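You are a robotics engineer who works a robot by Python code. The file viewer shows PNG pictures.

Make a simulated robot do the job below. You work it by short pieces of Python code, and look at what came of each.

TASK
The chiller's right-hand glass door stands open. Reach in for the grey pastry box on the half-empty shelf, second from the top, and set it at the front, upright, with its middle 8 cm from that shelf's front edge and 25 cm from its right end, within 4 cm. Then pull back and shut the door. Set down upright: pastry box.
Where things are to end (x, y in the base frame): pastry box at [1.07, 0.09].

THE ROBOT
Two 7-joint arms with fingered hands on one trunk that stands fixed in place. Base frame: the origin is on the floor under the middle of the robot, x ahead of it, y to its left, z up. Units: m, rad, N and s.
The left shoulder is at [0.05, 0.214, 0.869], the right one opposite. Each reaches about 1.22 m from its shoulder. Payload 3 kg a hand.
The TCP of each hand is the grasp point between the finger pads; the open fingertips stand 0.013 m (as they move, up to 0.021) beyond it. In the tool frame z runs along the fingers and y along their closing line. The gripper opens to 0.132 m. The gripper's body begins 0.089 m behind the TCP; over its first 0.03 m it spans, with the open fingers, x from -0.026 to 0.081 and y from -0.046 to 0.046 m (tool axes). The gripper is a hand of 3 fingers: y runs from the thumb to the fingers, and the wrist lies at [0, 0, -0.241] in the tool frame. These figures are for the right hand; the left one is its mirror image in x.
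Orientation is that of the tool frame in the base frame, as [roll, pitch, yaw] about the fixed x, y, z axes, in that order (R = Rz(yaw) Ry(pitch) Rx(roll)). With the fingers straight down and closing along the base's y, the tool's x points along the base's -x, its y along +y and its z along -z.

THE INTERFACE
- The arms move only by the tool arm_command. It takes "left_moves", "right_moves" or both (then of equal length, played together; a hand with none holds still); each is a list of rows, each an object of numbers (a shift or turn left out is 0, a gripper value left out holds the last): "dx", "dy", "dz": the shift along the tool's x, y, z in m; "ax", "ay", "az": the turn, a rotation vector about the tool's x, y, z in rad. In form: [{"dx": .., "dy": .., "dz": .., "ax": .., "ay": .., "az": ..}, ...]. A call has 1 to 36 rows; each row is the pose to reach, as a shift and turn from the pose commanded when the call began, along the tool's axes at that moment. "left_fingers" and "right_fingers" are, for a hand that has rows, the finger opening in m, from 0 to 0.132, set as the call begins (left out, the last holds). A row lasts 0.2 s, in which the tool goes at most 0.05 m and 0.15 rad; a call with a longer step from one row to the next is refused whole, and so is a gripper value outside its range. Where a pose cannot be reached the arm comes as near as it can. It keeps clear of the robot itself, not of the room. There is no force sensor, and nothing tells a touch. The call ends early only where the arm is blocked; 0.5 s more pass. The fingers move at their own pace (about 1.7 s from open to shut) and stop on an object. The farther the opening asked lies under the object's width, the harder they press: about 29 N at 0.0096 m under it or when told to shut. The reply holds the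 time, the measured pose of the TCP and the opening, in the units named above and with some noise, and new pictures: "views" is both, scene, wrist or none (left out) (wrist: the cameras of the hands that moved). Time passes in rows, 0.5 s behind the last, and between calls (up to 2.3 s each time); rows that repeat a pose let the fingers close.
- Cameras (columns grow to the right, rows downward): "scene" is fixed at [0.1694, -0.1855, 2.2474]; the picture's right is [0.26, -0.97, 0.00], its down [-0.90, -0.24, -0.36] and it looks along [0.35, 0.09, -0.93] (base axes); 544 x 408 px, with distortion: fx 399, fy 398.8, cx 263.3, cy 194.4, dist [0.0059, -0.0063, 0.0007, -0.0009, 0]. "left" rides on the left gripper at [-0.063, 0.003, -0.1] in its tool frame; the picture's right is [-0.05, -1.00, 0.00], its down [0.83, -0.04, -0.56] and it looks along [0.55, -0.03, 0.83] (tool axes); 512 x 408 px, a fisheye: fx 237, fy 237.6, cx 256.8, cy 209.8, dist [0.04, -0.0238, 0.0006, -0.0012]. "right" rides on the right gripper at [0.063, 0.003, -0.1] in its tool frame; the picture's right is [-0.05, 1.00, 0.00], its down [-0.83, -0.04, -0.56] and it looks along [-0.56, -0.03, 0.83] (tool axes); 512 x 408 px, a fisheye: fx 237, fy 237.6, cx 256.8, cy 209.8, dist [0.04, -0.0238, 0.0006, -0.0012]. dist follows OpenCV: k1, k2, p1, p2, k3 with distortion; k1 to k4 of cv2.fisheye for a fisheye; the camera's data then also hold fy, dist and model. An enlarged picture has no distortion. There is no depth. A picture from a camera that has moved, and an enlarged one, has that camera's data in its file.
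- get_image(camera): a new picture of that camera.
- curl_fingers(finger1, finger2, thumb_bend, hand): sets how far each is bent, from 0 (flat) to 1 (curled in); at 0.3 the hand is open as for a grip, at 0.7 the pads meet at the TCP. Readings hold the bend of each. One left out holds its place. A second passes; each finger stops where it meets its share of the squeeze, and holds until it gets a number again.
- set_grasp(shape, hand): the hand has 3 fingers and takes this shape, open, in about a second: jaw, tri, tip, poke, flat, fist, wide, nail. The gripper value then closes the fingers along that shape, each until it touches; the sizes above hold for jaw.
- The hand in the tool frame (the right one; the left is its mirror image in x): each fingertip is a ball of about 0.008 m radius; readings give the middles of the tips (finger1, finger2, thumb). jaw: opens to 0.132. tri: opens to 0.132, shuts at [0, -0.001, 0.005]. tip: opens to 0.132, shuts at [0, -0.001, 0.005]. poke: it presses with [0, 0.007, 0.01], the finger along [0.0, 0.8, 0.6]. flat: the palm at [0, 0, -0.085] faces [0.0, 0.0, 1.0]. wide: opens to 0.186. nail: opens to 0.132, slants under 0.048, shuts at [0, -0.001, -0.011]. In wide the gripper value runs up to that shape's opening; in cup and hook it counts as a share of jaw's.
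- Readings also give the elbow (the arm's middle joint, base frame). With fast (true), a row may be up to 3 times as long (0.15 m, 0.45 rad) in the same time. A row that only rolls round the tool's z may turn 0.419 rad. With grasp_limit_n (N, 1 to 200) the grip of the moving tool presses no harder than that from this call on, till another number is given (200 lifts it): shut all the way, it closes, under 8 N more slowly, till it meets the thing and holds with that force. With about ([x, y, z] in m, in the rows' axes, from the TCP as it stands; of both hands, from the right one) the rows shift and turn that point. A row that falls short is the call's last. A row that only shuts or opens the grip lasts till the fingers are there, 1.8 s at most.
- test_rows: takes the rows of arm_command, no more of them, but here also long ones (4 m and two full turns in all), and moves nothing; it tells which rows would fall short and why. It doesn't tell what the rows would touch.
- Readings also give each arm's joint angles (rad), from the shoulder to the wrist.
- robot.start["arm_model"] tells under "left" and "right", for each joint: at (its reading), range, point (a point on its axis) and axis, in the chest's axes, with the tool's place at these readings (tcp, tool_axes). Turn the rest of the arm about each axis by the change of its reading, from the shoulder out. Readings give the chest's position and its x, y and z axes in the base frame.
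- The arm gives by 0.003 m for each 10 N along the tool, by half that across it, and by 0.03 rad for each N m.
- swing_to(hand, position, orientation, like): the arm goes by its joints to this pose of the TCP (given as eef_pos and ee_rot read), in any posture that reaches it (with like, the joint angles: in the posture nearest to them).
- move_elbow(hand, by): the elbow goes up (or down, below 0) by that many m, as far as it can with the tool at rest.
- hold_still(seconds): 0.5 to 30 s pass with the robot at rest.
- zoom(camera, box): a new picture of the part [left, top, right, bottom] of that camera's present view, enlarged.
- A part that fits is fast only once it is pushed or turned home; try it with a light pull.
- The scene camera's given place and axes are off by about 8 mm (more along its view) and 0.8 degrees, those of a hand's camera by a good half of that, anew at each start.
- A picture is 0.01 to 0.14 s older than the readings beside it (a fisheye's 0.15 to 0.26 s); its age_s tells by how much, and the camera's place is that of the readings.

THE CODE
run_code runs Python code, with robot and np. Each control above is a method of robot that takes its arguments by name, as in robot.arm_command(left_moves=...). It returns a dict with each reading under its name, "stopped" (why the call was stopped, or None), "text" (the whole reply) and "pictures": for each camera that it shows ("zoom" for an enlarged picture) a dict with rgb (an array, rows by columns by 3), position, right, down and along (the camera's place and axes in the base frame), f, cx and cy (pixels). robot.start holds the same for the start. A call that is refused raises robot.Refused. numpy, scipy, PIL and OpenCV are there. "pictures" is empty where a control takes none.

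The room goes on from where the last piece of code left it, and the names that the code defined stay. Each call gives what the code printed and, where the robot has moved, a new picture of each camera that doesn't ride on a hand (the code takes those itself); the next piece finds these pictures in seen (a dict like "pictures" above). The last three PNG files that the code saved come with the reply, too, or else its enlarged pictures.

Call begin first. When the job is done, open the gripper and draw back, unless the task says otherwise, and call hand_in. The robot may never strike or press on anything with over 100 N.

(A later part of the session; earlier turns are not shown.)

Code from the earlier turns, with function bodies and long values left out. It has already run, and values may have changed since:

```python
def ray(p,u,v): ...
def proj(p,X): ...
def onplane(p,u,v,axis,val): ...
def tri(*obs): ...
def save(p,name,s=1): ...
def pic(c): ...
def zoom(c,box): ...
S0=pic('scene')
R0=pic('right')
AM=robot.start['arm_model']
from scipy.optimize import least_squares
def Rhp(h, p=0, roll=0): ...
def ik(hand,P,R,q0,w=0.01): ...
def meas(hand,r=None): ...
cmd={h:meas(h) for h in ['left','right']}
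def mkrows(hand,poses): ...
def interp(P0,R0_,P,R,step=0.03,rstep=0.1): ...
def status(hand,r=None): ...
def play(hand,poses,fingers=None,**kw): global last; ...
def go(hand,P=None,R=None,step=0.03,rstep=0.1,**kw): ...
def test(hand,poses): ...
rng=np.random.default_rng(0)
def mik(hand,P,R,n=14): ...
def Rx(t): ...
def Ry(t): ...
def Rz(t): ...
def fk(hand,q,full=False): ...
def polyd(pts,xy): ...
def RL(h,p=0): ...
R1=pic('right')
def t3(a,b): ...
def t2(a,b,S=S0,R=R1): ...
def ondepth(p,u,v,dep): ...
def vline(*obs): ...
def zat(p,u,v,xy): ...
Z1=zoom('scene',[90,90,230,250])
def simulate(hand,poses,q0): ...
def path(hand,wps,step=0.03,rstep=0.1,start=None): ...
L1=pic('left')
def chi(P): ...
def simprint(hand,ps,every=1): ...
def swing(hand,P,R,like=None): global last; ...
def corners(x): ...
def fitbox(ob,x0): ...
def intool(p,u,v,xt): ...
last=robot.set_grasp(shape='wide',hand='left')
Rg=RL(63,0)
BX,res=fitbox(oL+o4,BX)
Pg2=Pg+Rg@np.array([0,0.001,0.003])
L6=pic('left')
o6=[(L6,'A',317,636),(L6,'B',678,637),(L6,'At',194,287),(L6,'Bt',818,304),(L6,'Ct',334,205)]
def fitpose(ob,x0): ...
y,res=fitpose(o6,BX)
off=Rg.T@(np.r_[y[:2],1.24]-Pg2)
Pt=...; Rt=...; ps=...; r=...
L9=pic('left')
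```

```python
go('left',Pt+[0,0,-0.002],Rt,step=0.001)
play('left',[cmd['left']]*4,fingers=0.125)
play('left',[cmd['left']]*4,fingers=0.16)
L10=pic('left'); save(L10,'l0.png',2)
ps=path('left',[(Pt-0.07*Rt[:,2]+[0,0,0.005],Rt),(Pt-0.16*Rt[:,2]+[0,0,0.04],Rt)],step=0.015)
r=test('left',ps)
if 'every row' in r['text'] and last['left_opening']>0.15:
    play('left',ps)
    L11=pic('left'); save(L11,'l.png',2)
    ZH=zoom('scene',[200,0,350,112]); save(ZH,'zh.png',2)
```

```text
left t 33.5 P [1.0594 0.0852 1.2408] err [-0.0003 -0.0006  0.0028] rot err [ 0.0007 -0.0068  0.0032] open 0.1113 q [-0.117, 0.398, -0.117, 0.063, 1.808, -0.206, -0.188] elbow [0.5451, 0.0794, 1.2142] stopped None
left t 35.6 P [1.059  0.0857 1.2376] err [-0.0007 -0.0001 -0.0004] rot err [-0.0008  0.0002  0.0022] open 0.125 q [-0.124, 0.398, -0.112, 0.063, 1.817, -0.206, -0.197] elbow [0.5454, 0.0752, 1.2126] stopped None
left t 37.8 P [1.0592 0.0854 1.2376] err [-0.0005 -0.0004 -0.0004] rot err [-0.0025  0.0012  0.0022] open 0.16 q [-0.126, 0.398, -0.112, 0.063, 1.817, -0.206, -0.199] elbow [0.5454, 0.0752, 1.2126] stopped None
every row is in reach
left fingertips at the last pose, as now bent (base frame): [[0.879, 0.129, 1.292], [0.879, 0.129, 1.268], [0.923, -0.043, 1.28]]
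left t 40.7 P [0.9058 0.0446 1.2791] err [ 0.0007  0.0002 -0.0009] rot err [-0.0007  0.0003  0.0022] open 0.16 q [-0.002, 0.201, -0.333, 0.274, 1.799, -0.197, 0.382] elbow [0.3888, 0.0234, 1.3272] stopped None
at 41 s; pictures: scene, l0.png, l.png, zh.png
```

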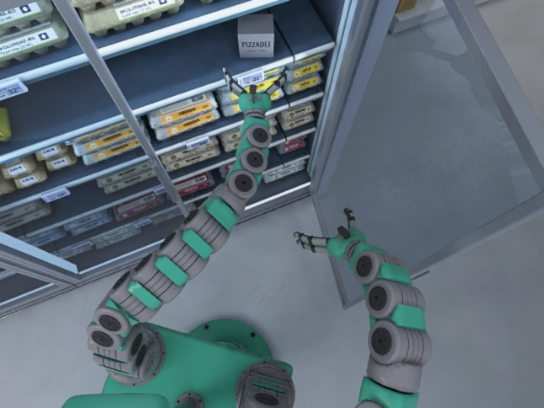

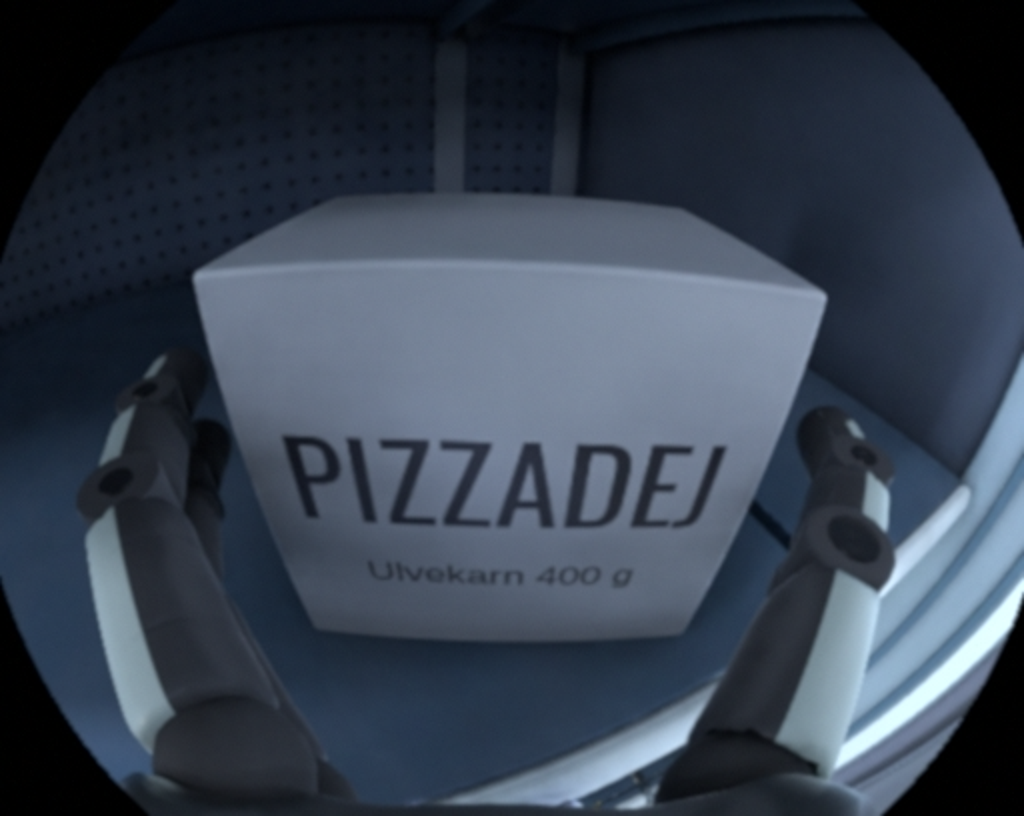

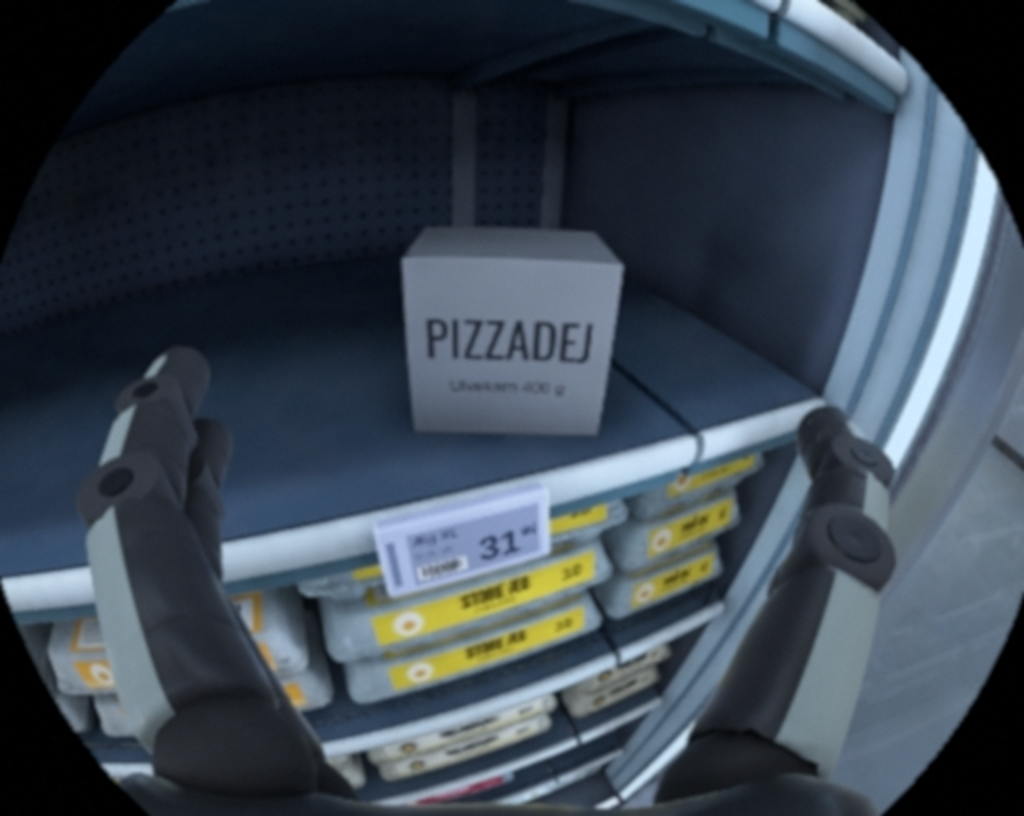

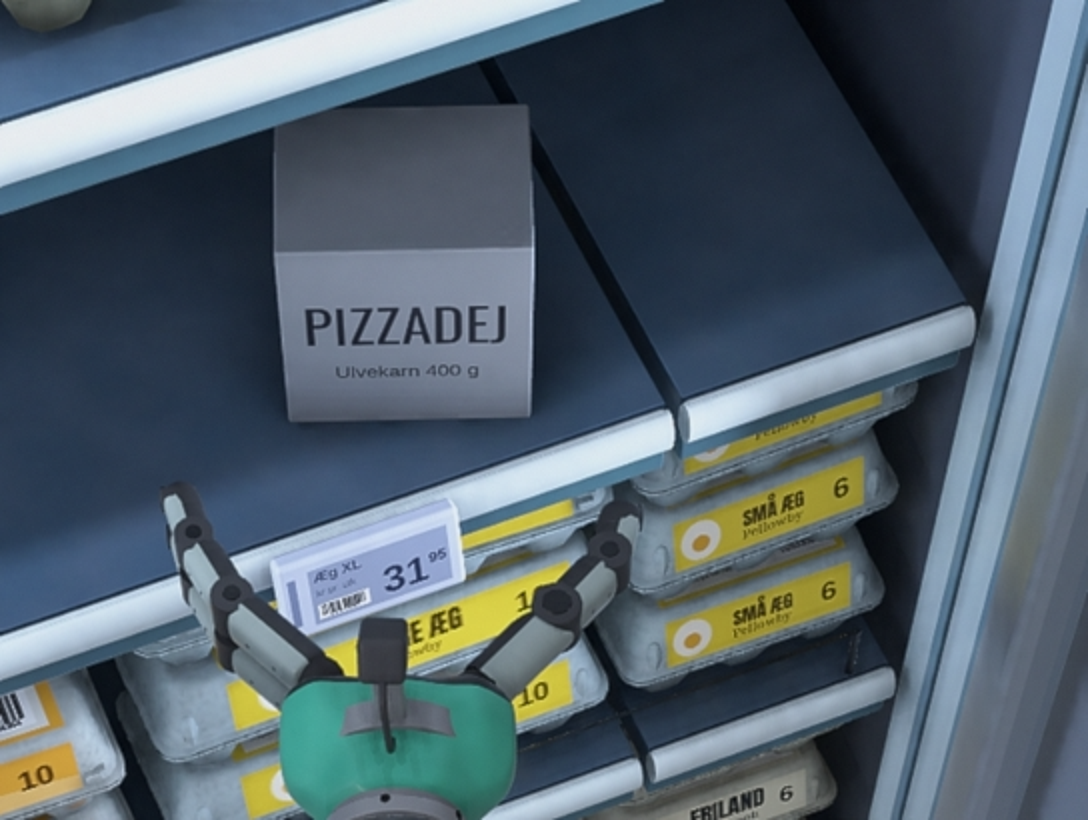

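```python
x0=BX.copy(); x0[[0,1,3]]=[1.07,0.09,0.28]
y,res=fitpose([(L11,'A',415,431),(L11,'B',599,434),(L11,'At',403,258),(L11,'Bt',623,265),(L11,'Ct',427,227),(L11,'Dt',595,232)],x0); print('left cam',y,np.degrees(y[2]),res)
y2,res=fitpose([(ZH,'A',289,421),(ZH,'B',531,416),(ZH,'At',274,251),(ZH,'Bt',534,247),(ZH,'Dt',528,104)],x0); print('scene',y2,np.degrees(y2[2]),res)
E1=onplane(ZH,966/2,304/2,2,1.178); E2=onplane(ZH,0,634/2,2,1.178); ee=(E2-E1)/np.linalg.norm(E2-E1); nn=np.array([ee[1],-ee[0],0])
c=np.r_[y2[:2],1.178]-E1; print(E1,ee,'from right end',c@ee,'from front edge (top line)',c@nn)
# door geometry
S2=pic('scene'); ZD=zoom('scene',[280,150,460,320]); save(ZD,'zd.png',2)
```

```text
left cam [1.0721 0.0889 0.298 ] 17.074725487415567 0.5817801492726117
scene [1.0712 0.0815 0.2851] 16.33249883286617 1.1834783197817997
[ 1.1634 -0.1629  1.178 ] [-0.6122  0.7907  0.    ] from right end 0.2496229064787498 from front edge (top line) 0.07673138039250464
at 41 s; pictures: zd.png
```

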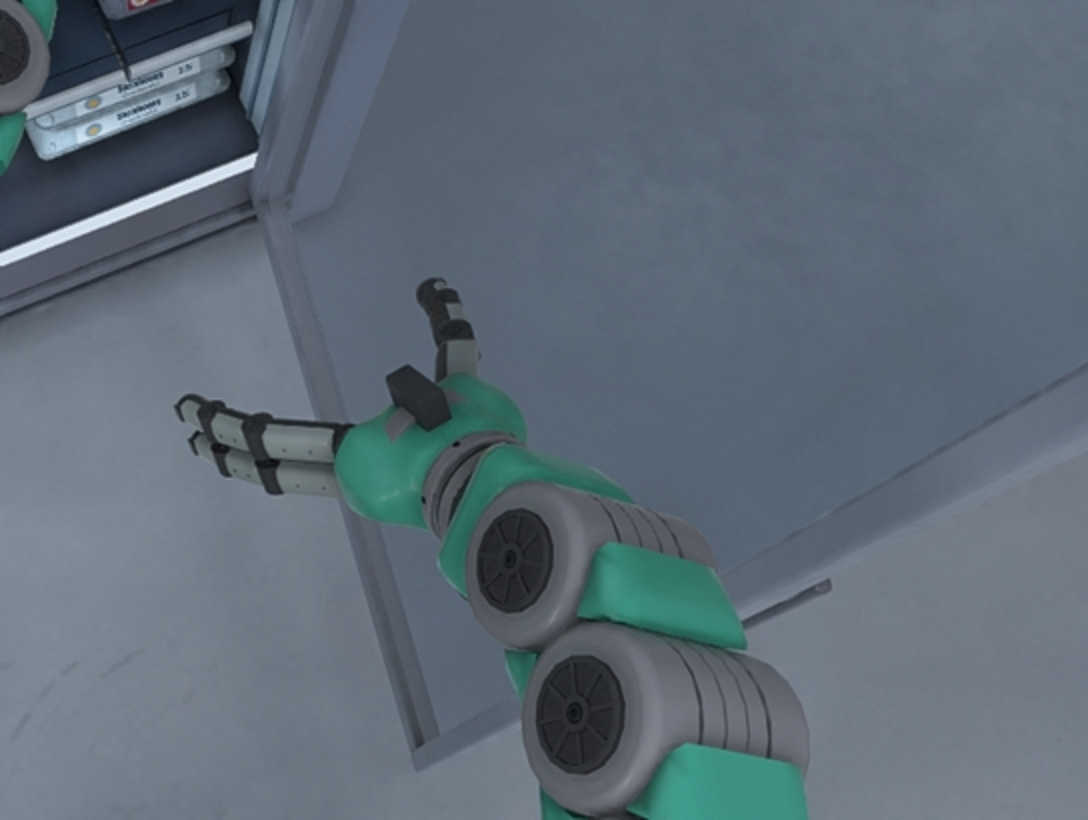

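```python
zb=zat(Z1,738/2,744/2,np.array([0.648,0.306])); print('door bottom z',zb)
print('left door corner',onplane(Z1,748/2,740/2,2,zb))
print('hinge',onplane(ZD,272/2,205/2,2,zb),onplane(L1,622/2,300/2,2,zb),onplane(R0,522/2,355/2,2,zb))
print('outer',onplane(ZD,416/2,770/2,2,zb),onplane(L1,727/2,512/2,2,zb),onplane(R0,378/2,133/2,2,zb))
print('free edge vline',vline((S0,690/2,615/2),(S0,1080/2,405/2),(L1,727/2,514/2),(L1,1000/2,512/2),(R0,378/2,133/2),(R0,100/2,172/2)))
print('handle vline',vline((S0,788/2,577/2),(ZD,828/2,588/2),(L1,918/2,490/2),(R0,197/2,192/2)))
print('hinge stile vline',vline((S0,745/2,20/2),(S0,650/2,290/2),(L1,790/2,20/2),(R1,215/2,200/2)))
wps=[([0.76,0.06,1.31],RL(8,5)),([0.62,0.10,1.31],RL(0,15)),([0.50,0.14,1.27],RL(0,40)),([0.36,0.25,1.2],RL(0,80)),([0.27,0.42,1.18],RL(30,90))]
simprint('left',path('left',wps),2)
```

```text
door bottom z 0.1064236236068048
left door corner [0.6463 0.3052 0.1064]
hinge [ 1.0537 -0.2481  0.1064] [ 1.117  -0.2455  0.1064] [ 1.0609 -0.2166  0.1064]
outer [ 0.4569 -0.538   0.1064] [ 0.4978 -0.5528  0.1064] [ 0.4576 -0.522   0.1064]
free edge vline (array([ 0.4682, -0.5298]), [0.0069, 0.0022, 0.0239, 0.0046, 0.0115, 0.0136])
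handle vline (array([ 0.5085, -0.6153]), [0.0007, 0.0003, 0.0094, 0.0091])
hinge stile vline (array([ 1.0901, -0.245 ]), [0.0057, 0.0115, 0.0001, 0.0058])
0 [0.876 0.048 1.286] [-0.    0.16 -0.36  0.31  1.81 -0.17  0.45] 0.0 0.0 0.299 wrist [ 0.442 -0.325  1.29 ] elb [0.36 0.02 1.34]
2 [0.818 0.054 1.298] [-0.02  0.09 -0.39  0.37  1.8  -0.11  0.58] 0.0 0.0 0.274 wrist [ 0.492 -0.362  1.311] elb [0.29 0.01 1.36]
4 [0.76 0.06 1.31] [-0.04  0.03 -0.44  0.42  1.78 -0.04  0.7 ] 0.0 0.0 0.253 wrist [ 0.543 -0.398  1.331] elb [0.23 0.01 1.37]
6 [0.704 0.076 1.31 ] [-0.03 -0.03 -0.5   0.46  1.9   0.05  0.65] 0.0 0.0 0.228 wrist [ 0.6   -0.424  1.348] elb [0.18 0.   1.37]
8 [0.648 0.092 1.31 ] [-0.08 -0.08 -0.47  0.51  1.84  0.11  0.61] 0.0 0.0 0.208 wrist [ 0.655 -0.449  1.364] elb [0.13 0.02 1.39]
10 [0.596 0.108 1.302] [-0.04 -0.12 -0.48  0.52  1.57  0.18  0.81] 0.0 0.0 0.199 wrist [ 0.7   -0.47   1.385] elb [0.09 0.03 1.4 ]
12 [0.548 0.124 1.286] [ 0.07 -0.16 -0.47  0.51  1.34  0.27  0.96] 0.0 0.0 0.202 wrist [ 0.731 -0.485  1.407] elb [0.07 0.03 1.41]
14 [0.5  0.14 1.27] [ 0.2  -0.18 -0.42  0.49  1.16  0.35  1.02] 0.0 0.0 0.218 wrist [ 0.758 -0.494  1.425] elb [0.06 0.04 1.42]
16 [0.46  0.171 1.25 ] [ 0.36 -0.18 -0.35  0.47  0.98  0.43  1.01] 0.0 0.0 0.228 wrist [ 0.787 -0.479  1.439] elb [0.06 0.05 1.44]
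18 [0.42  0.203 1.23 ] [ 0.49 -0.17 -0.3   0.45  0.82  0.5   0.98] 0.0 0.0 0.248 wrist [ 0.811 -0.46   1.445] elb [0.08 0.07 1.46]
20 [0.38  0.234 1.21 ] [ 0.57 -0.15 -0.27  0.43  0.67  0.55  0.95] 0.0 0.0 0.276 wrist [ 0.834 -0.437  1.442] elb [0.1  0.09 1.47]
22 [0.347 0.274 1.197] [ 0.67 -0.13 -0.25  0.43  0.57  0.58  0.93] 0.0 0.0 0.302 wrist [ 0.866 -0.417  1.436] elb [0.11 0.11 1.48]
24 [0.321 0.323 1.191] [ 0.8  -0.13 -0.23  0.43  0.51  0.58  0.94] 0.0 0.0 0.327 wrist [ 0.912 -0.399  1.432] elb [0.13 0.13 1.48]
26 [0.296 0.371 1.186] [ 0.94 -0.11 -0.21  0.42  0.45  0.59  0.96] 0.0 0.0 0.359 wrist [ 0.96  -0.38   1.427] elb [0.14 0.16 1.48]
28 [0.27 0.42 1.18] [ 1.06 -0.09 -0.2   0.41  0.39  0.59  1.  ] 0.0 0.0 0.397 wrist [ 1.008 -0.36   1.421] elb [0.16 0.2  1.49]
at 41 s; pictures: none, as the robot has not moved
```

```python
last=robot.set_grasp(shape='jaw',hand='left')
ps=path('left',wps[:2]); r=test('left',ps)
if 'every row' in r['text'] and play('left',ps):
    ps=path('left',wps[2:]); r=test('left',ps)
    if 'every row' in r['text']: play('left',ps)
print(fk('left',last['left_joint angles'],True)[2].round(2))
```

```text
every row is in reach
left fingertips at the last pose, as now bent (base frame): [[0.628, 0.175, 1.32], [0.622, 0.175, 1.297], [0.624, 0.025, 1.309]]
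left t 44.2 P [0.6199 0.1019 1.3102] err [-0.0001  0.0019  0.0002] rot err [-0.0012 -0.005   0.0032] open 0.132 q [-0.133, -0.096, -0.403, 0.527, 1.737, 0.098, 0.56] elbow [0.1007, 0.0471, 1.411] stopped None
every row is in reach
left fingertips at the last pose, as now bent (base frame): [[0.243, 0.49, 1.175], [0.223, 0.478, 1.175], [0.307, 0.355, 1.176]]
left t 51.4 P [0.2695 0.4212 1.1798] err [-0.0005  0.0012 -0.0002] rot err [0.0035 0.0032 0.003 ] open 0.132 q [0.763, -0.077, -0.009, 0.421, 0.012, 0.564, 1.332] elbow [0.0876, 0.2473, 1.5005] stopped None
[[0.05 0.21 0.87]
 [0.05 0.21 0.95]
 [0.05 0.21 1.03]
 [0.04 0.2  1.1 ]
 [0.02 0.19 1.18]
 [0.01 0.18 1.25]
 [0.   0.16 1.33]
 [0.01 0.17 1.4 ]
 [0.04 0.2  1.46]
 [0.09 0.25 1.5 ]
 [0.15 0.3  1.51]
 [0.19 0.34 1.52]
 [0.24 0.39 1.48]
 [0.27 0.42 1.42]
 [0.27 0.42 1.36]
 [0.27 0.42 1.18]]
at 51 s; pictures: scene
```

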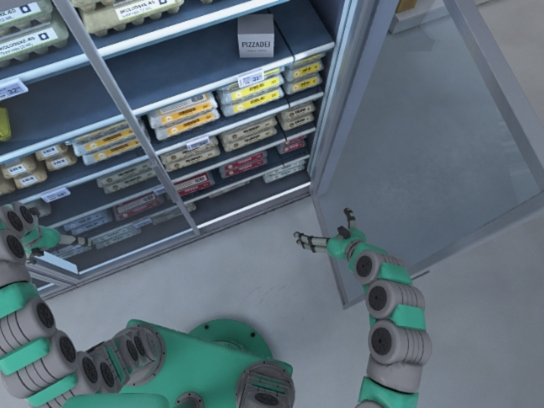

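```python
Hg=np.array([1.075,-0.245]); DL=0.69
def dvec(phi): a=np.radians(phi); return np.array([np.cos(a),np.sin(a)]),np.array([-np.sin(a),np.cos(a)])
def doorgap(pts,phi,upto=-1):
    d,o=dvec(phi); best=9
    for a,b in zip(pts[:upto-1 if upto<0 else upto],pts[1:upto]):
        for t in (0,0.5,1):
            x=(a+(b-a)*t)[:2]-Hg; s=np.clip(x@d,0,DL); best=min(best,np.linalg.norm(x-s*d))
    return best
def pushpose(phi,off=0.02,r=0.60,z=1.26):
    d,o=dvec(phi); xy=Hg+r*d+off*o
    hd=np.interp(phi,[127,150,180,205],[37,50,62,70]); pt=np.interp(phi,[127,150,180,205],[35,42,48,48])
    return np.r_[xy,z],Rhp(hd,pt,180)
PH0=205.2
around=[([0.34,-0.30,1.22],Rhp(30,75,180)),([0.25,-0.50,1.22],Rhp(20,85,180)),([0.28,-0.68,1.22],Rhp(30,80,180)),([0.44,-0.70,1.25],Rhp(60,55,180)),pushpose(PH0,0.09)]
ps=path('right',around); n0=len(ps)
phis=[PH0]*n0
for ph in np.arange(PH0,126,-4.): ps.append(pushpose(ph)); phis.append(ph)
for k,((P,R),ph,(q,e1,e2)) in enumerate(zip(ps,phis,simulate('right',ps,last['right_joint angles']))):
    pts=fk('right',q,True)[2]
    if k%2==0 or k>=n0: print(k,round(ph),P.round(3),q.round(2),round(e1,3),round(e2,3),'arm gap',round(doorgap(pts,ph),3),'elb',pts[9].round(2))
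```

```text
0 205 [ 0.473 -0.258  1.245] [ 0.01 -0.09  0.4   0.4  -0.32  0.44 -2.3 ] 0.0 0.0 arm gap 0.196 elb [ 0.09 -0.41  1.44]
2 205 [ 0.42  -0.275  1.235] [ 0.05 -0.11  0.34  0.4  -0.33  0.49 -2.21] 0.0 0.0 arm gap 0.225 elb [ 0.06 -0.38  1.46]
4 205 [ 0.367 -0.292  1.225] [ 0.07 -0.13  0.28  0.41 -0.34  0.53 -2.13] 0.0 0.0 arm gap 0.252 elb [ 0.03 -0.35  1.47]
6 205 [ 0.329 -0.325  1.22 ] [ 0.13 -0.13  0.26  0.41 -0.38  0.57 -2.13] 0.0 0.0 arm gap 0.25 elb [ 0.02 -0.34  1.48]
8 205 [ 0.306 -0.375  1.22 ] [ 0.21 -0.12  0.29  0.39 -0.45  0.6  -2.21] 0.0 0.0 arm gap 0.23 elb [ 0.01 -0.36  1.48]
10 205 [ 0.284 -0.425  1.22 ] [ 0.28 -0.11  0.31  0.37 -0.52  0.62 -2.29] 0.0 0.0 arm gap 0.217 elb [ 0.01 -0.37  1.47]
12 205 [ 0.261 -0.475  1.22 ] [ 0.34 -0.09  0.32  0.34 -0.6   0.65 -2.38] 0.0 0.0 arm gap 0.215 elb [ 0.01 -0.38  1.47]
14 205 [ 0.254 -0.526  1.22 ] [ 0.37 -0.07  0.34  0.31 -0.67  0.66 -2.51] 0.0 0.0 arm gap 0.213 elb [ 0.02 -0.4   1.47]
16 205 [ 0.263 -0.577  1.22 ] [ 0.36 -0.03  0.36  0.25 -0.71  0.67 -2.7 ] 0.0 0.0 arm gap 0.214 elb [ 0.04 -0.43  1.46]
18 205 [ 0.271 -0.629  1.22 ] [ 0.44  0.03  0.34  0.2  -0.62  0.68 -2.94] 0.0 0.0 arm gap 0.228 elb [ 0.08 -0.45  1.46]
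20 205 [ 0.28 -0.68  1.22] [ 0.24  0.03  0.41  0.15 -0.83  0.68 -3.  ] 0.016 0.061 arm gap 0.242 elb [ 0.09 -0.48  1.44]
22 205 [ 0.326 -0.686  1.229] [-0.27 -0.08  0.5   0.1  -1.25  0.68 -3.  ] 0.031 0.152 arm gap 0.228 elb [ 0.08 -0.5   1.41]
24 205 [ 0.371 -0.691  1.237] [-0.72 -0.19  0.48  0.06 -1.58  0.68 -3.  ] 0.038 0.22 arm gap 0.219 elb [ 0.09 -0.55  1.38]
26 205 [ 0.417 -0.697  1.246] [-0.99 -0.26  0.43  0.05 -1.71  0.68 -3.  ] 0.047 0.274 arm gap 0.212 elb [ 0.11 -0.59  1.35]
28 205 [ 0.462 -0.68   1.252] [-1.15 -0.29  0.39  0.05 -1.72  0.68 -3.  ] 0.05 0.293 arm gap 0.189 elb [ 0.14 -0.61  1.34]
30 205 [ 0.505 -0.641  1.255] [-1.28 -0.29  0.37  0.04 -1.72  0.68 -3.  ] 0.047 0.276 arm gap 0.152 elb [ 0.18 -0.6   1.34]
32 205 [ 0.549 -0.602  1.258] [-1.43 -0.29  0.34  0.02 -1.73  0.68 -3.  ] 0.045 0.261 arm gap 0.124 elb [ 0.22 -0.59  1.34]
34 205 [ 0.541 -0.519  1.26 ] [-1.25 -0.26  0.44  0.04 -1.5   0.68 -2.95] 0.033 0.196 arm gap 0.064 elb [ 0.21 -0.56  1.35]
35 201 [ 0.523 -0.481  1.26 ] [-1.1  -0.24  0.49  0.07 -1.36  0.68 -2.85] 0.025 0.149 arm gap 0.078 elb [ 0.2  -0.55  1.35]
36 197 [ 0.508 -0.442  1.26 ] [-0.98 -0.22  0.52  0.1  -1.22  0.68 -2.78] 0.017 0.097 arm gap 0.093 elb [ 0.19 -0.54  1.35]
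37 193 [ 0.495 -0.401  1.26 ] [-0.87 -0.19  0.54  0.12 -1.08  0.68 -2.72] 0.008 0.041 arm gap 0.108 elb [ 0.18 -0.52  1.36]
38 189 [ 0.486 -0.361  1.26 ] [-0.82 -0.19  0.55  0.16 -1.02  0.67 -2.6 ] 0.0 0.0 arm gap 0.12 elb [ 0.18 -0.51  1.37]
39 185 [ 0.479 -0.319  1.26 ] [-0.75 -0.2   0.57  0.21 -0.98  0.64 -2.46] 0.0 0.0 arm gap 0.123 elb [ 0.17 -0.51  1.36]
40 181 [ 0.476 -0.278  1.26 ] [-0.7  -0.2   0.59  0.26 -0.96  0.6  -2.32] 0.0 0.0 arm gap 0.126 elb [ 0.17 -0.5   1.36]
41 177 [ 0.475 -0.236  1.26 ] [-0.68 -0.2   0.6   0.3  -0.95  0.57 -2.2 ] 0.0 0.0 arm gap 0.13 elb [ 0.17 -0.48  1.36]
42 173 [ 0.477 -0.194  1.26 ] [-0.67 -0.2   0.61  0.33 -0.96  0.53 -2.08] 0.0 0.0 arm gap 0.134 elb [ 0.18 -0.47  1.36]
43 169 [ 0.482 -0.152  1.26 ] [-0.69 -0.19  0.6   0.36 -0.97  0.5  -1.96] 0.0 0.0 arm gap 0.138 elb [ 0.18 -0.45  1.36]
44 165 [ 0.49  -0.111  1.26 ] [-0.72 -0.18  0.59  0.38 -0.98  0.46 -1.86] 0.0 0.0 arm gap 0.141 elb [ 0.2  -0.43  1.37]
45 161 [ 0.501 -0.071  1.26 ] [-0.77 -0.17  0.57  0.39 -1.    0.43 -1.75] 0.0 0.0 arm gap 0.144 elb [ 0.21 -0.4   1.38]
46 157 [ 0.514 -0.031  1.26 ] [-0.83 -0.15  0.55  0.39 -1.02  0.4  -1.66] 0.0 0.0 arm gap 0.148 elb [ 0.23 -0.38  1.39]
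47 153 [0.53  0.008 1.26 ] [-0.9  -0.13  0.52  0.39 -1.04  0.38 -1.58] 0.0 0.0 arm gap 0.151 elb [ 0.24 -0.35  1.4 ]
48 149 [0.549 0.045 1.26 ] [-0.96 -0.1   0.5   0.38 -1.05  0.35 -1.5 ] 0.0 0.0 arm gap 0.153 elb [ 0.26 -0.31  1.41]
49 145 [0.571 0.081 1.26 ] [-1.02 -0.07  0.47  0.37 -1.07  0.33 -1.43] 0.0 0.0 arm gap 0.157 elb [ 0.28 -0.28  1.41]
50 141 [0.595 0.115 1.26 ] [-1.08 -0.05  0.45  0.35 -1.09  0.31 -1.37] 0.0 0.0 arm gap 0.16 elb [ 0.29 -0.24  1.41]
51 137 [0.621 0.148 1.26 ] [-1.13 -0.01  0.44  0.33 -1.09  0.3  -1.34] 0.0 0.0 arm gap 0.162 elb [ 0.3  -0.2   1.41]
52 133 [0.65  0.179 1.26 ] [-1.19  0.02  0.43  0.3  -1.07  0.28 -1.33] 0.0 0.0 arm gap 0.165 elb [ 0.32 -0.16  1.41]
53 129 [0.68  0.207 1.26 ] [-1.24  0.06  0.42  0.25 -1.02  0.28 -1.35] 0.0 0.0 arm gap 0.167 elb [ 0.33 -0.12  1.41]
at 51 s; pictures: none, as the robot has not moved
```

```python
RG=np.array(AM['right']['range'])
def spheres(q):
    P,R,pts=fk('right',q,True)
    S=[(p_,0.062) for p_ in pts[3:-2]]+[(pts[-2],0.048),(P+R@[0,0,-0.11],0.047),(P+R@[0.07,0,-0.1],0.025)]
    return P,R,S
def gaps(S,phi):
    d,o=dvec(phi); g=[]
    hb_=Hg+0.67*d+0.065*o
    for c,r_ in S:
        x=c[:2]-Hg; s=np.clip(x@d,0,DL); g1=np.linalg.norm(x-s*d)-0.012
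        g2=np.linalg.norm(np.r_[c[:2]-hb_,c[2]-np.clip(c[2],0.8,1.14)])-0.015
        g.append(min(g1,g2)-r_)
    return np.array(g)
def optpush(phi,q0,r=0.61,z=1.30,wq=0.02,off=0.02):
    d,o=dvec(phi); xy=Hg+r*d+off*o
    mid=RG.mean(1); half=(RG[:,1]-RG[:,0])/2
    def f(q):
        P,R,S=spheres(q); g=gaps(S,phi)
        want=np.r_[[0.09]*(len(S)-3),0.06,0.03,0.05]
        m=np.abs(q-mid)/half
        return np.r_[10*(P[:2]-xy),0.5*(P[2]-z),2*np.maximum(0,want-g),0.4*np.maximum(0,m-0.7),wq*(q-q0)*np.array([1,3,2,4,1,3,1.]),0.05*(1+R[:2,2]@o)]
    s=least_squares(f,np.clip(q0,RG[:,0]+.01,RG[:,1]-.01),bounds=(RG[:,0],RG[:,1]))
    return s.x,s.cost
out=[]
for i in range(14):
    q0=np.array([rng.uniform(0,1.5),rng.uniform(-.1,.3),rng.uniform(-.5,.5),rng.uniform(0,.5),rng.uniform(-2,2),rng.uniform(-.5,.6),rng.uniform(-2,2)])
    q,c=optpush(PH0,q0,wq=0.001); out.append((c,q))
out.sort(key=lambda a:a[0])
for c,q in out:
    P,R,S=spheres(q); z=R[:,2]
    print(round(c,4),q.round(2),P.round(2),'hd',round(np.degrees(np.arctan2(z[1],z[0]))),'pitch',round(np.degrees(-np.arcsin(z[2]))),'x',R[:,0].round(2),gaps(S,PH0)[-7:].round(3))
```

```text
0.0035 [0.67 0.14 0.45 0.32 0.76 0.54 1.58] [ 0.53 -0.52  1.28] hd 41 pitch -1 x [ 0.64 -0.74 -0.22] [ 0.222  0.204  0.162  0.102  0.058 -0.002  0.077]
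0.0035 [0.67 0.14 0.45 0.32 0.76 0.54 0.63] [ 0.53 -0.52  1.28] hd 41 pitch -1 x [ 0.48 -0.57  0.66] [ 0.222  0.204  0.162  0.102  0.058 -0.002  0.062]
0.0035 [0.67 0.14 0.45 0.32 0.76 0.54 0.4 ] [ 0.53 -0.52  1.28] hd 41 pitch -1 x [ 0.37 -0.44  0.82] [ 0.222  0.204  0.162  0.102  0.058 -0.002  0.05 ]
0.0047 [ 0.34  0.07 -0.44  0.41 -0.83  0.41 -1.95] [ 0.53 -0.52  1.3 ] hd -92 pitch -3 x [-0.77  0.05  0.64] [0.314 0.267 0.196 0.121 0.082 0.019 0.059]
0.0047 [ 0.1   0.08 -0.16  0.41  2.   -0.47  1.97] [ 0.53 -0.52  1.3 ] hd -91 pitch 9 x [-0.99  0.03 -0.12] [0.291 0.257 0.194 0.121 0.082 0.019 0.064]
0.0047 [ 0.3  -0.07 -0.01  0.5  -1.18  0.18  1.12] [ 0.53 -0.52  1.3 ] hd -49 pitch 22 x [ 0.67  0.71 -0.23] [0.301 0.248 0.185 0.121 0.082 0.019 0.057]
0.0047 [ 0.69 -0.1  -0.44  0.5  -1.79 -0.14  1.88] [ 0.53 -0.52  1.3 ] hd -46 pitch 20 x [ 0.4   0.69 -0.6 ] [0.333 0.268 0.193 0.121 0.082 0.019 0.064]
0.0047 [ 0.17  0.09 -0.28  0.44  2.   -0.46  0.9 ] [ 0.53 -0.52  1.3 ] hd -92 pitch -4 x [-0.43  0.08  0.9 ] [0.303 0.263 0.196 0.121 0.082 0.019 0.05 ]
0.0047 [ 0.55 -0.08 -0.28  0.5   0.39  0.08  0.3 ] [ 0.53 -0.52  1.3 ] hd -47 pitch 21 x [0.76 0.64 0.12] [0.325 0.262 0.19  0.121 0.082 0.019 0.05 ]
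0.0047 [ 0.1   0.1  -0.26  0.5   1.73 -0.48  0.74] [ 0.53 -0.52  1.3 ] hd -87 pitch -16 x [0.   0.28 0.96] [0.301 0.264 0.197 0.121 0.082 0.019 0.05 ]
0.0047 [ 0.13 -0.03  0.02  0.45  2.   -0.32  2.1 ] [ 0.53 -0.52  1.3 ] hd -62 pitch 27 x [-0.81 -0.1  -0.57] [0.28  0.24  0.186 0.121 0.082 0.019 0.05 ]
0.0047 [-0.03  0.04  0.02  0.41  1.88 -0.48  1.53] [ 0.53 -0.52  1.3 ] hd -83 pitch 21 x [-0.97 -0.18  0.15] [0.271 0.246 0.19  0.121 0.082 0.019 0.05 ]
0.0047 [ 0.59 -0.09 -0.32  0.5   0.66  0.09 -1.81] [ 0.53 -0.52  1.3 ] hd -48 pitch 21 x [-0.38  0.14 -0.91] [0.327 0.263 0.191 0.121 0.082 0.019 0.052]
0.0047 [ 0.57 -0.04 -0.35  0.41 -0.04  0.24  0.22] [ 0.53 -0.52  1.3 ] hd -66 pitch 27 x [ 0.63  0.57 -0.53] [0.32  0.263 0.192 0.121 0.082 0.019 0.05 ]
at 51 s; pictures: none, as the robot has not moved
```

```python
def optpush(phi,q0,r=0.61,z=1.28,wq=0.02,off=0.02):
    d,o=dvec(phi); xy=Hg+r*d+off*o
    mid=RG.mean(1); half=(RG[:,1]-RG[:,0])/2
    def f(q):
        P,R,S=spheres(q); g=gaps(S,phi)
        want=np.r_[[0.09]*(len(S)-3),0.06,0.03,0.05]
        m=np.abs(q-mid)/half
        return np.r_[10*(P[:2]-xy),1*(P[2]-z),2*np.maximum(0,want-g),0.5*np.maximum(0,m-0.8),wq*(q-q0)*np.array([1,3,2,4,1,3,1.]),0.15*(1+R[:2,2]@o)]
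    s=least_squares(f,np.clip(q0,RG[:,0]+.01,RG[:,1]-.01),bounds=(RG[:,0],RG[:,1]))
    return s.x,s.cost
def desc(q,ph):
    P,R,S=spheres(q); z=R[:,2]
    print(round(ph),q.round(2),P.round(2),'hd',round(np.degrees(np.arctan2(z[1],z[0]))),'pitch',round(np.degrees(-np.arcsin(z[2]))),'x',R[:,0].round(2),gaps(S,ph)[-6:].round(3))
for q0 in [[0.67,0.14,0.45,0.32,0.76,0.54,1.58],[0.2,0.1,0.55,0.2,0,0.6,-2.2],[0.67,0.14,0.45,0.32,-2.3,-0.54,-1.58]]:
    q=np.array(q0); q,c=optpush(PH0,q,wq=0.002); print('--',c)
    for ph in np.arange(PH0,126,-13):
        q,c=optpush(ph,q,wq=0.02); desc(q,ph)
```

```text
-- 0.006339102217082832
205 [0.56 0.17 0.49 0.27 0.77 0.61 1.58] [ 0.53 -0.52  1.27] hd 48 pitch -5 x [ 0.74 -0.64 -0.2 ] [0.198 0.164 0.108 0.065 0.007 0.085]
192 [0.6  0.09 0.5  0.37 0.57 0.56 1.58] [ 0.48 -0.39  1.28] hd 58 pitch -1 x [ 0.83 -0.51 -0.22] [0.225 0.192 0.138 0.097 0.04  0.102]
179 [0.46 0.05 0.5  0.42 0.52 0.55 1.58] [ 0.46 -0.26  1.28] hd 73 pitch 0 x [ 0.93 -0.28 -0.23] [0.255 0.212 0.158 0.129 0.067 0.098]
166 [0.21 0.05 0.47 0.45 0.61 0.51 1.58] [ 0.48 -0.12  1.28] hd 85 pitch 0 x [ 0.96 -0.08 -0.27] [0.28  0.237 0.182 0.139 0.07  0.071]
153 [-0.05  0.03  0.41  0.48  0.81  0.37  1.58] [0.52 0.01 1.28] hd 81 pitch 2 x [ 0.92 -0.17 -0.34] [0.31  0.251 0.176 0.133 0.066 0.06 ]
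140 [-0.39  0.04  0.37  0.47  1.09  0.22  1.58] [0.59 0.13 1.28] hd 69 pitch 5 x [ 0.83 -0.35 -0.44] [0.32  0.247 0.173 0.131 0.065 0.059]
127 [-0.71  0.09  0.29  0.38  1.26  0.09  1.58] [0.69 0.23 1.28] hd 54 pitch 10 x [ 0.73 -0.6  -0.32] [0.319 0.246 0.174 0.131 0.065 0.062]
-- 0.006352279769926029
205 [0.56 0.17 0.49 0.27 0.77 0.61 0.22] [ 0.53 -0.52  1.27] hd 48 pitch -5 x [ 0.24 -0.32  0.91] [0.198 0.164 0.108 0.065 0.007 0.05 ]
192 [0.6  0.09 0.5  0.37 0.57 0.56 0.22] [ 0.48 -0.39  1.28] hd 58 pitch -1 x [ 0.35 -0.23  0.91] [0.225 0.192 0.138 0.097 0.04  0.075]
179 [0.46 0.05 0.5  0.42 0.52 0.55 0.22] [ 0.46 -0.26  1.28] hd 73 pitch 0 x [ 0.41 -0.11  0.91] [0.255 0.212 0.158 0.129 0.067 0.087]
166 [0.21 0.05 0.47 0.45 0.61 0.51 0.22] [ 0.48 -0.12  1.28] hd 85 pitch 0 x [ 0.47 -0.03  0.88] [0.28  0.237 0.182 0.139 0.07  0.076]
153 [-0.05  0.03  0.41  0.48  0.81  0.37  0.22] [0.52 0.01 1.28] hd 81 pitch 2 x [ 0.53 -0.05  0.85] [0.31  0.251 0.176 0.133 0.066 0.065]
140 [-0.39  0.04  0.37  0.47  1.09  0.22  0.22] [0.59 0.13 1.28] hd 69 pitch 5 x [ 0.6  -0.16  0.79] [0.32  0.247 0.173 0.131 0.065 0.059]
127 [-0.71  0.09  0.29  0.38  1.26  0.09  0.22] [0.69 0.23 1.28] hd 54 pitch 10 x [ 0.5  -0.18  0.85] [0.319 0.246 0.174 0.131 0.065 0.057]
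-- 0.006370587818226624
205 [ 0.62  0.18  0.46  0.28 -2.31 -0.61 -1.58] [ 0.53 -0.52  1.27] hd 48 pitch -5 x [ 0.74 -0.64 -0.21] [0.198 0.164 0.108 0.066 0.008 0.085]
192 [ 0.76  0.11  0.43  0.42 -2.36 -0.57 -1.58] [ 0.48 -0.39  1.28] hd 56 pitch -8 x [ 0.8  -0.47 -0.36] [0.224 0.181 0.119 0.093 0.037 0.088]
179 [ 0.72  0.06  0.35  0.49 -2.31 -0.55 -1.58] [ 0.46 -0.26  1.28] hd 67 pitch -5 x [ 0.84 -0.31 -0.44] [0.249 0.198 0.139 0.112 0.063 0.096]
166 [ 0.42  0.05  0.31  0.5  -2.21 -0.52 -1.58] [ 0.48 -0.12  1.28] hd 80 pitch -4 x [ 0.87 -0.11 -0.47] [0.273 0.224 0.166 0.136 0.07  0.076]
153 [ 0.11  0.04  0.25  0.51 -1.97 -0.42 -1.58] [0.52 0.01 1.28] hd 78 pitch 0 x [ 0.84 -0.17 -0.51] [0.304 0.248 0.179 0.135 0.067 0.064]
140 [-0.23  0.05  0.19  0.49 -1.61 -0.3  -1.58] [0.59 0.13 1.28] hd 69 pitch 2 x [ 0.74 -0.32 -0.59] [0.318 0.249 0.175 0.132 0.065 0.062]
127 [-0.49  0.11  0.13  0.42 -1.27 -0.18 -1.58] [0.69 0.23 1.28] hd 56 pitch 5 x [ 0.62 -0.48 -0.62] [0.319 0.247 0.174 0.131 0.065 0.064]
at 51 s; pictures: none, as the robot has not moved
```

```python
qc=np.array(last['right_joint angles'])
def pushpose(phi,off=0.02,r=0.61,z=1.28):
    d,o=dvec(phi); xy=Hg+r*d+off*o
    hd=np.interp(phi,[127,140,153,166,179,192,205],[42,52,60,63,62,56,46])
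    return np.r_[xy,z],Rhp(hd,0,90)
Pq,Rq=pushpose(PH0,0.11,r=0.63); Rq=Rhp(35,0,90)
q4,e1,e2=ik('right',Pq,Rq,[0.75,0.17,0.45,0.27,0.77,0.58,1.5]); print(Pq,q4,e1,e2)
W=[qc,np.array([0.25,-0.1,0.1,0.43,0,0.55,-0.6]),np.array([1.25,-0.05,0.15,0.43,0.2,0.55,1.0]),np.array([1.2,0.13,0.38,0.32,0.7,0.56,1.3]),q4]
for a,b in zip(W[:-1],W[1:]):
    for t in np.linspace(0,1,6)[1:]:
        q=a+(b-a)*t; P,R,S=spheres(q)
        S2_=S+[(P+R@[0,y_,0],0.012) for y_ in (-0.075,0.075)]
        print(P.round(2),R[:,2].round(2),'gap',gaps(S2_,PH0).min().round(3))
    print()
ps=path('right',[pushpose(PH0,0.05)],start=(Pq,Rq)); phis=[PH0]*len(ps)
for ph in np.arange(PH0,126,-6.): ps.append(pushpose(ph)); phis.append(ph)
for (P,R),ph,(q,e1,e2) in zip(ps,phis,simulate('right',ps,q4)):
    print(round(e1,3),round(e2,3),end=' '); desc(q,ph)
```

```text
[ 0.5518 -0.6128  1.28  ] [0.659  0.1974 0.4208 0.2371 0.8764 0.5742 1.4377] 1.3440595430372373e-06 4.084478951193025e-06
[ 0.47 -0.25  1.24] [ 0.44  0.43 -0.79] gap 0.129
[ 0.44 -0.26  1.23] [ 0.38  0.36 -0.85] gap 0.148
[ 0.4  -0.26  1.22] [ 0.3   0.29 -0.91] gap 0.167
[ 0.37 -0.26  1.21] [ 0.21  0.23 -0.95] gap 0.184
[ 0.34 -0.26  1.19] [ 0.11  0.17 -0.98] gap 0.198

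[ 0.34 -0.31  1.19] [ 0.14  0.21 -0.97] gap 0.16
[ 0.32 -0.35  1.18] [ 0.19  0.25 -0.95] gap 0.134
[ 0.3  -0.4   1.18] [ 0.25  0.26 -0.93] gap 0.113
[ 0.28 -0.44  1.18] [ 0.33  0.26 -0.91] gap 0.117
[ 0.24 -0.48  1.18] [ 0.42  0.24 -0.88] gap 0.158

[ 0.28 -0.5   1.2 ] [ 0.56  0.31 -0.77] gap 0.136
[ 0.31 -0.53  1.22] [ 0.69  0.36 -0.63] gap 0.094
[ 0.33 -0.58  1.24] [ 0.8   0.38 -0.47] gap 0.072
[ 0.34 -0.63  1.25] [ 0.88  0.36 -0.31] gap 0.092
[ 0.33 -0.68  1.26] [ 0.94  0.3  -0.14] gap 0.148

[ 0.38 -0.68  1.27] [ 0.93  0.36 -0.11] gap 0.124
[ 0.42 -0.67  1.27] [ 0.91  0.41 -0.08] gap 0.103
[ 0.47 -0.65  1.28] [ 0.88  0.47 -0.05] gap 0.071
[ 0.51 -0.64  1.28] [ 0.85  0.52 -0.02] gap 0.054
[ 0.55 -0.61  1.28] [0.82 0.57 0.  ] gap 0.062

0.0 0.0 205 [0.65 0.2  0.42 0.24 0.87 0.59 1.43] [ 0.55 -0.59  1.28] hd 39 pitch 0 x [ 0.62 -0.78 -0.  ] [0.215 0.194 0.149 0.112 0.063 0.145]
0.0 0.0 205 [0.64 0.2  0.42 0.24 0.87 0.61 1.43] [ 0.55 -0.57  1.28] hd 42 pitch 0 x [ 0.67 -0.74 -0.  ] [0.208 0.184 0.137 0.099 0.048 0.129]
0.0 0.0 205 [0.63 0.19 0.41 0.24 0.86 0.62 1.43] [ 0.54 -0.55  1.28] hd 46 pitch 0 x [ 0.72 -0.69 -0.  ] [0.199 0.174 0.125 0.085 0.033 0.114]
0.0 0.0 205 [0.65 0.16 0.43 0.28 0.79 0.59 1.39] [ 0.53 -0.52  1.28] hd 46 pitch 0 x [ 0.72 -0.69 -0.  ] [0.199 0.163 0.106 0.063 0.004 0.084]
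0.0 0.0 199 [0.67 0.12 0.44 0.34 0.71 0.57 1.35] [ 0.51 -0.46  1.28] hd 50 pitch 0 x [ 0.77 -0.64 -0.  ] [0.208 0.174 0.119 0.077 0.019 0.095]
0.0 0.0 193 [0.69 0.09 0.45 0.38 0.66 0.56 1.32] [ 0.49 -0.4   1.28] hd 55 pitch 0 x [ 0.82 -0.57 -0.  ] [0.221 0.187 0.133 0.091 0.034 0.102]
0.0 0.0 187 [0.7  0.06 0.45 0.44 0.64 0.52 1.29] [ 0.47 -0.34  1.28] hd 58 pitch 0 x [ 0.85 -0.53 -0.  ] [0.237 0.201 0.143 0.105 0.047 0.105]
0.0 0.0 181 [0.69 0.03 0.45 0.48 0.65 0.49 1.26] [ 0.47 -0.28  1.28] hd 61 pitch 0 x [ 0.87 -0.49 -0.  ] [0.254 0.206 0.147 0.117 0.056 0.105]
0.0 0.0 175 [0.65 0.01 0.44 0.53 0.69 0.44 1.22] [ 0.47 -0.21  1.28] hd 62 pitch 0 x [ 0.89 -0.46 -0.  ] [0.266 0.211 0.151 0.123 0.062 0.102]
0.0 0.0 169 [ 0.57 -0.02  0.44  0.56  0.78  0.39  1.16] [ 0.47 -0.15  1.28] hd 63 pitch 0 x [ 0.89 -0.46 -0.  ] [0.275 0.217 0.156 0.128 0.067 0.099]
0.0 0.0 163 [ 0.43 -0.03  0.43  0.59  0.9   0.32  1.09] [ 0.49 -0.09  1.28] hd 62 pitch 0 x [ 0.89 -0.46 -0.  ] [0.285 0.223 0.161 0.132 0.069 0.094]
0.0 0.0 157 [ 0.23 -0.04  0.44  0.6   1.06  0.25  0.97] [ 0.5  -0.03  1.28] hd 61 pitch 0 x [ 0.87 -0.49 -0.  ] [0.295 0.229 0.165 0.136 0.07  0.09 ]
0.0 0.0 151 [-0.01 -0.03  0.47  0.59  1.29  0.17  0.76] [0.53 0.03 1.28] hd 59 pitch 0 x [ 0.86 -0.52 -0.  ] [0.304 0.234 0.169 0.139 0.071 0.086]
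0.0 0.0 145 [-0.22 -0.02  0.38  0.58  1.84  0.16  0.38] [0.56 0.09 1.28] hd 55 pitch 0 x [ 0.82 -0.57 -0.  ] [0.31  0.239 0.172 0.141 0.071 0.083]
0.0 0.0 139 [-0.39  0.    0.28  0.55  2.24  0.19  0.2 ] [0.6  0.14 1.28] hd 51 pitch 0 x [ 0.78 -0.62 -0.  ] [0.315 0.242 0.174 0.141 0.071 0.08 ]
0.0 0.0 133 [-0.53  0.04  0.19  0.52  2.54  0.19  0.12] [0.64 0.19 1.28] hd 47 pitch 0 x [ 0.73 -0.68 -0.  ] [0.317 0.244 0.175 0.141 0.071 0.078]
0.0 0.0 127 [-0.61  0.09  0.12  0.47  2.77  0.18  0.08] [0.69 0.23 1.28] hd 42 pitch 0 x [ 0.67 -0.74 -0.  ] [0.319 0.245 0.177 0.141 0.071 0.077]
at 51 s; pictures: none, as the robot has not moved
```

```python
last=robot.set_grasp(shape='fist',hand='right'); print(last['right_fingertips'])
W[3]=np.array([1.35,0.13,0.38,0.32,0.7,0.56,1.3])
for q in W[1:3]:
    P,R=fk('right',q); swing('right',P,R,q)
    print(gaps(spheres(last['right_joint angles'])[2],PH0).min())
R3=pic('right'); save(R3,'r.png',2)
```

```text
[[0.0122, -0.0349, -0.0757], [-0.0117, -0.036, -0.0749], [-0.0002, 0.0059, -0.0042]]
right t 56.0 P [ 0.3403 -0.2626  1.194 ] err [-0.0002 -0.0001  0.0003] rot err [0.0009 0.0027 0.0012] open 0.0001 q [0.243, -0.099, 0.105, 0.429, -0.009, 0.552, -0.592] elbow [0.0643, -0.274, 1.497] stopped None
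0.19697319910109323
right t 59.8 P [ 0.2422 -0.4771  1.178 ] err [-0.0013  0.0003  0.0008] rot err [-0.0009 -0.0038  0.0012] open 0.0001 q [1.257, -0.051, 0.148, 0.431, 0.206, 0.55, 0.991] elbow [0.0117, -0.3285, 1.4803] stopped None
0.15886994422681852
at 60 s; pictures: scene, r.png
```

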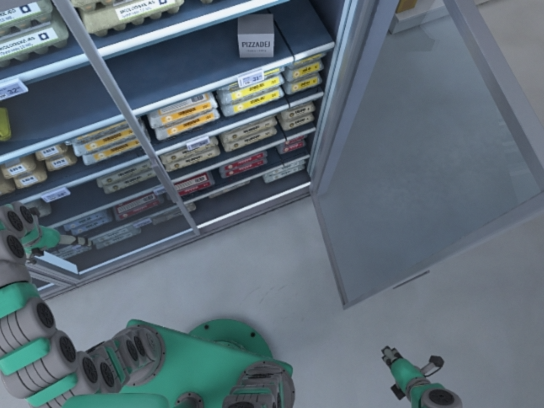

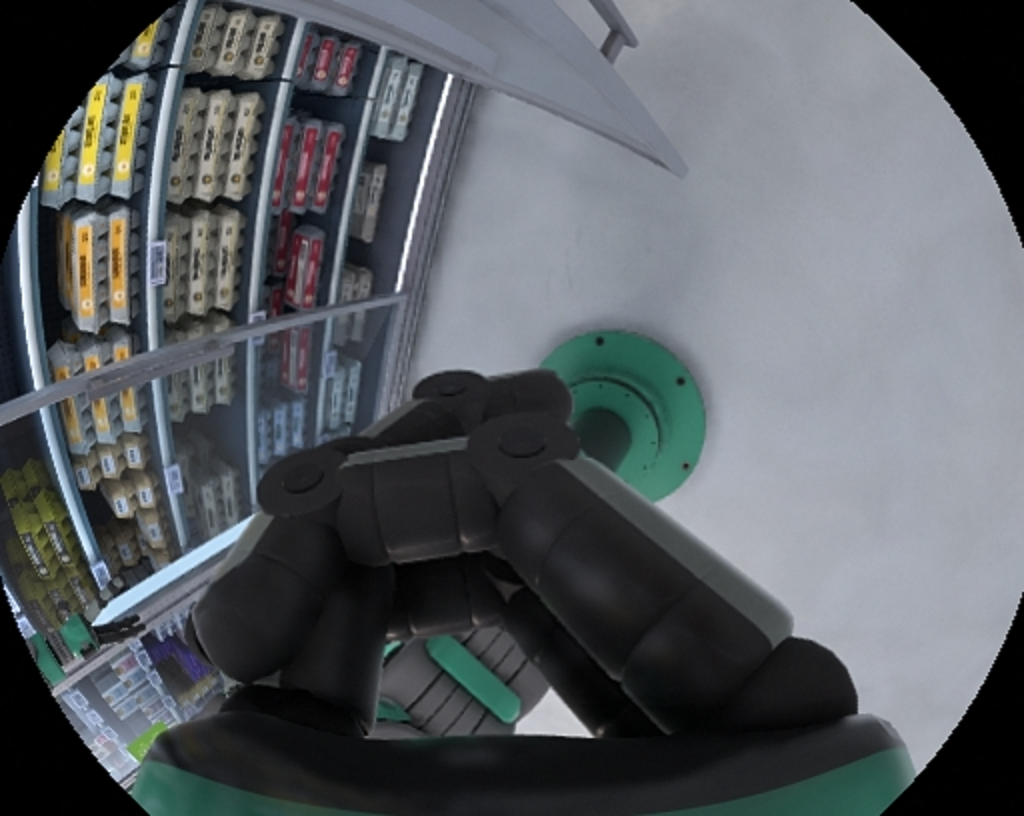

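```python
last=robot.set_grasp(shape='jaw',hand='right')
cmd['right']=(cmd['right'][0],cmd['right'][1])
play('right',[cmd['right']]*8,fingers=0.0); print(last['right_fingertips'])
P,R=fk('right',W[3]); swing('right',P,R,W[3])
R4=pic('right'); save(R4,'r.png',2)
```

```text
right t 67.7 P [ 0.2423 -0.477   1.1778] err [-0.0012  0.0004  0.0006] rot err [-0.0009 -0.0038  0.0032] open 0.0 q [1.255, -0.051, 0.148, 0.431, 0.206, 0.55, 0.991] elbow [0.0117, -0.3285, 1.4803] stopped None
[[0.012, -0.0495, -0.0512], [-0.0117, -0.05, -0.0509], [-0.0007, -0.0154, 0.005]]
right t 70.4 P [ 0.261  -0.7189  1.263 ] err [0.0002 0.0002 0.0002] rot err [ 0.0032 -0.0016  0.0019] open 0.0 q [1.337, 0.131, 0.387, 0.318, 0.688, 0.562, 1.306] elbow [-0.0859, -0.527, 1.3531] stopped None
at 71 s; pictures: scene, r.png
```

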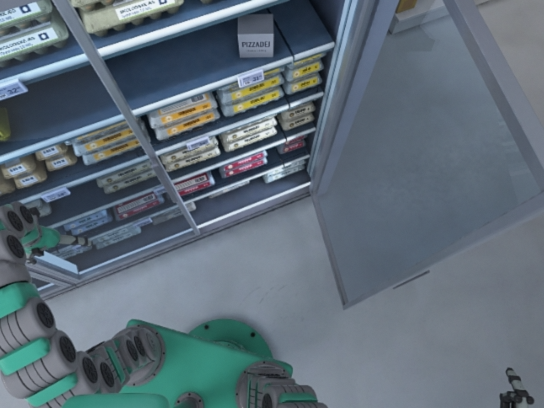

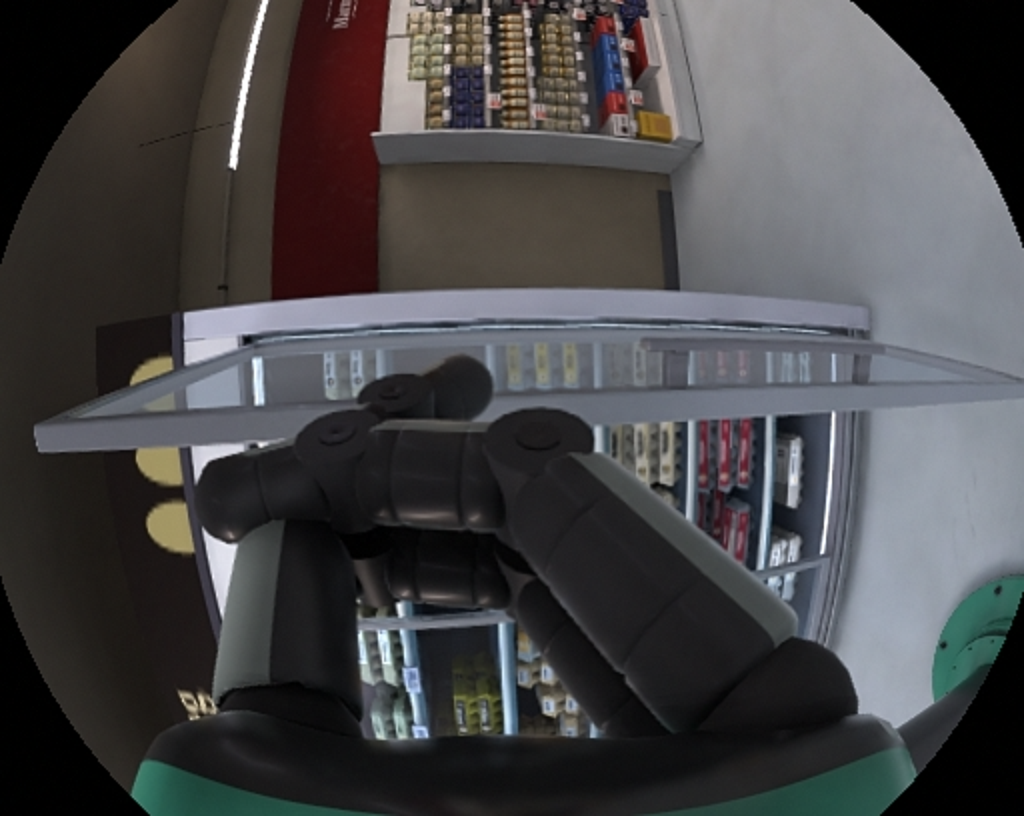

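```python
play('right',[cmd['right']]*12,fingers=0.132); print(last['right_fingertips'],last['right_bend'],last['right_shape'])
last=robot.hold_still(seconds=1.0); print(last['right_fingertips'],last['right_bend'],last['right_opening'])
R4=pic('right'); save(R4,'r.png',2)
```

```text
right t 75.8 P [ 0.261  -0.7187  1.263 ] err [0.0002 0.0004 0.0002] rot err [ 0.0013 -0.0019  0.0019] open 0.1312 q [1.339, 0.129, 0.387, 0.318, 0.688, 0.56, 1.306] elbow [-0.0858, -0.5257, 1.3547] stopped None
[[0.0113, 0.0735, 0.0047], [-0.0123, 0.0745, 0.0057], [0.0002, -0.0764, 0.004]] [0.3, 0.3, 0.3] jaw
[[0.0113, 0.0735, 0.0047], [-0.0123, 0.0745, 0.0057], [0.0002, -0.0764, 0.004]] [0.3, 0.3, 0.3] 0.1312
at 77 s; pictures: scene, r.png
```

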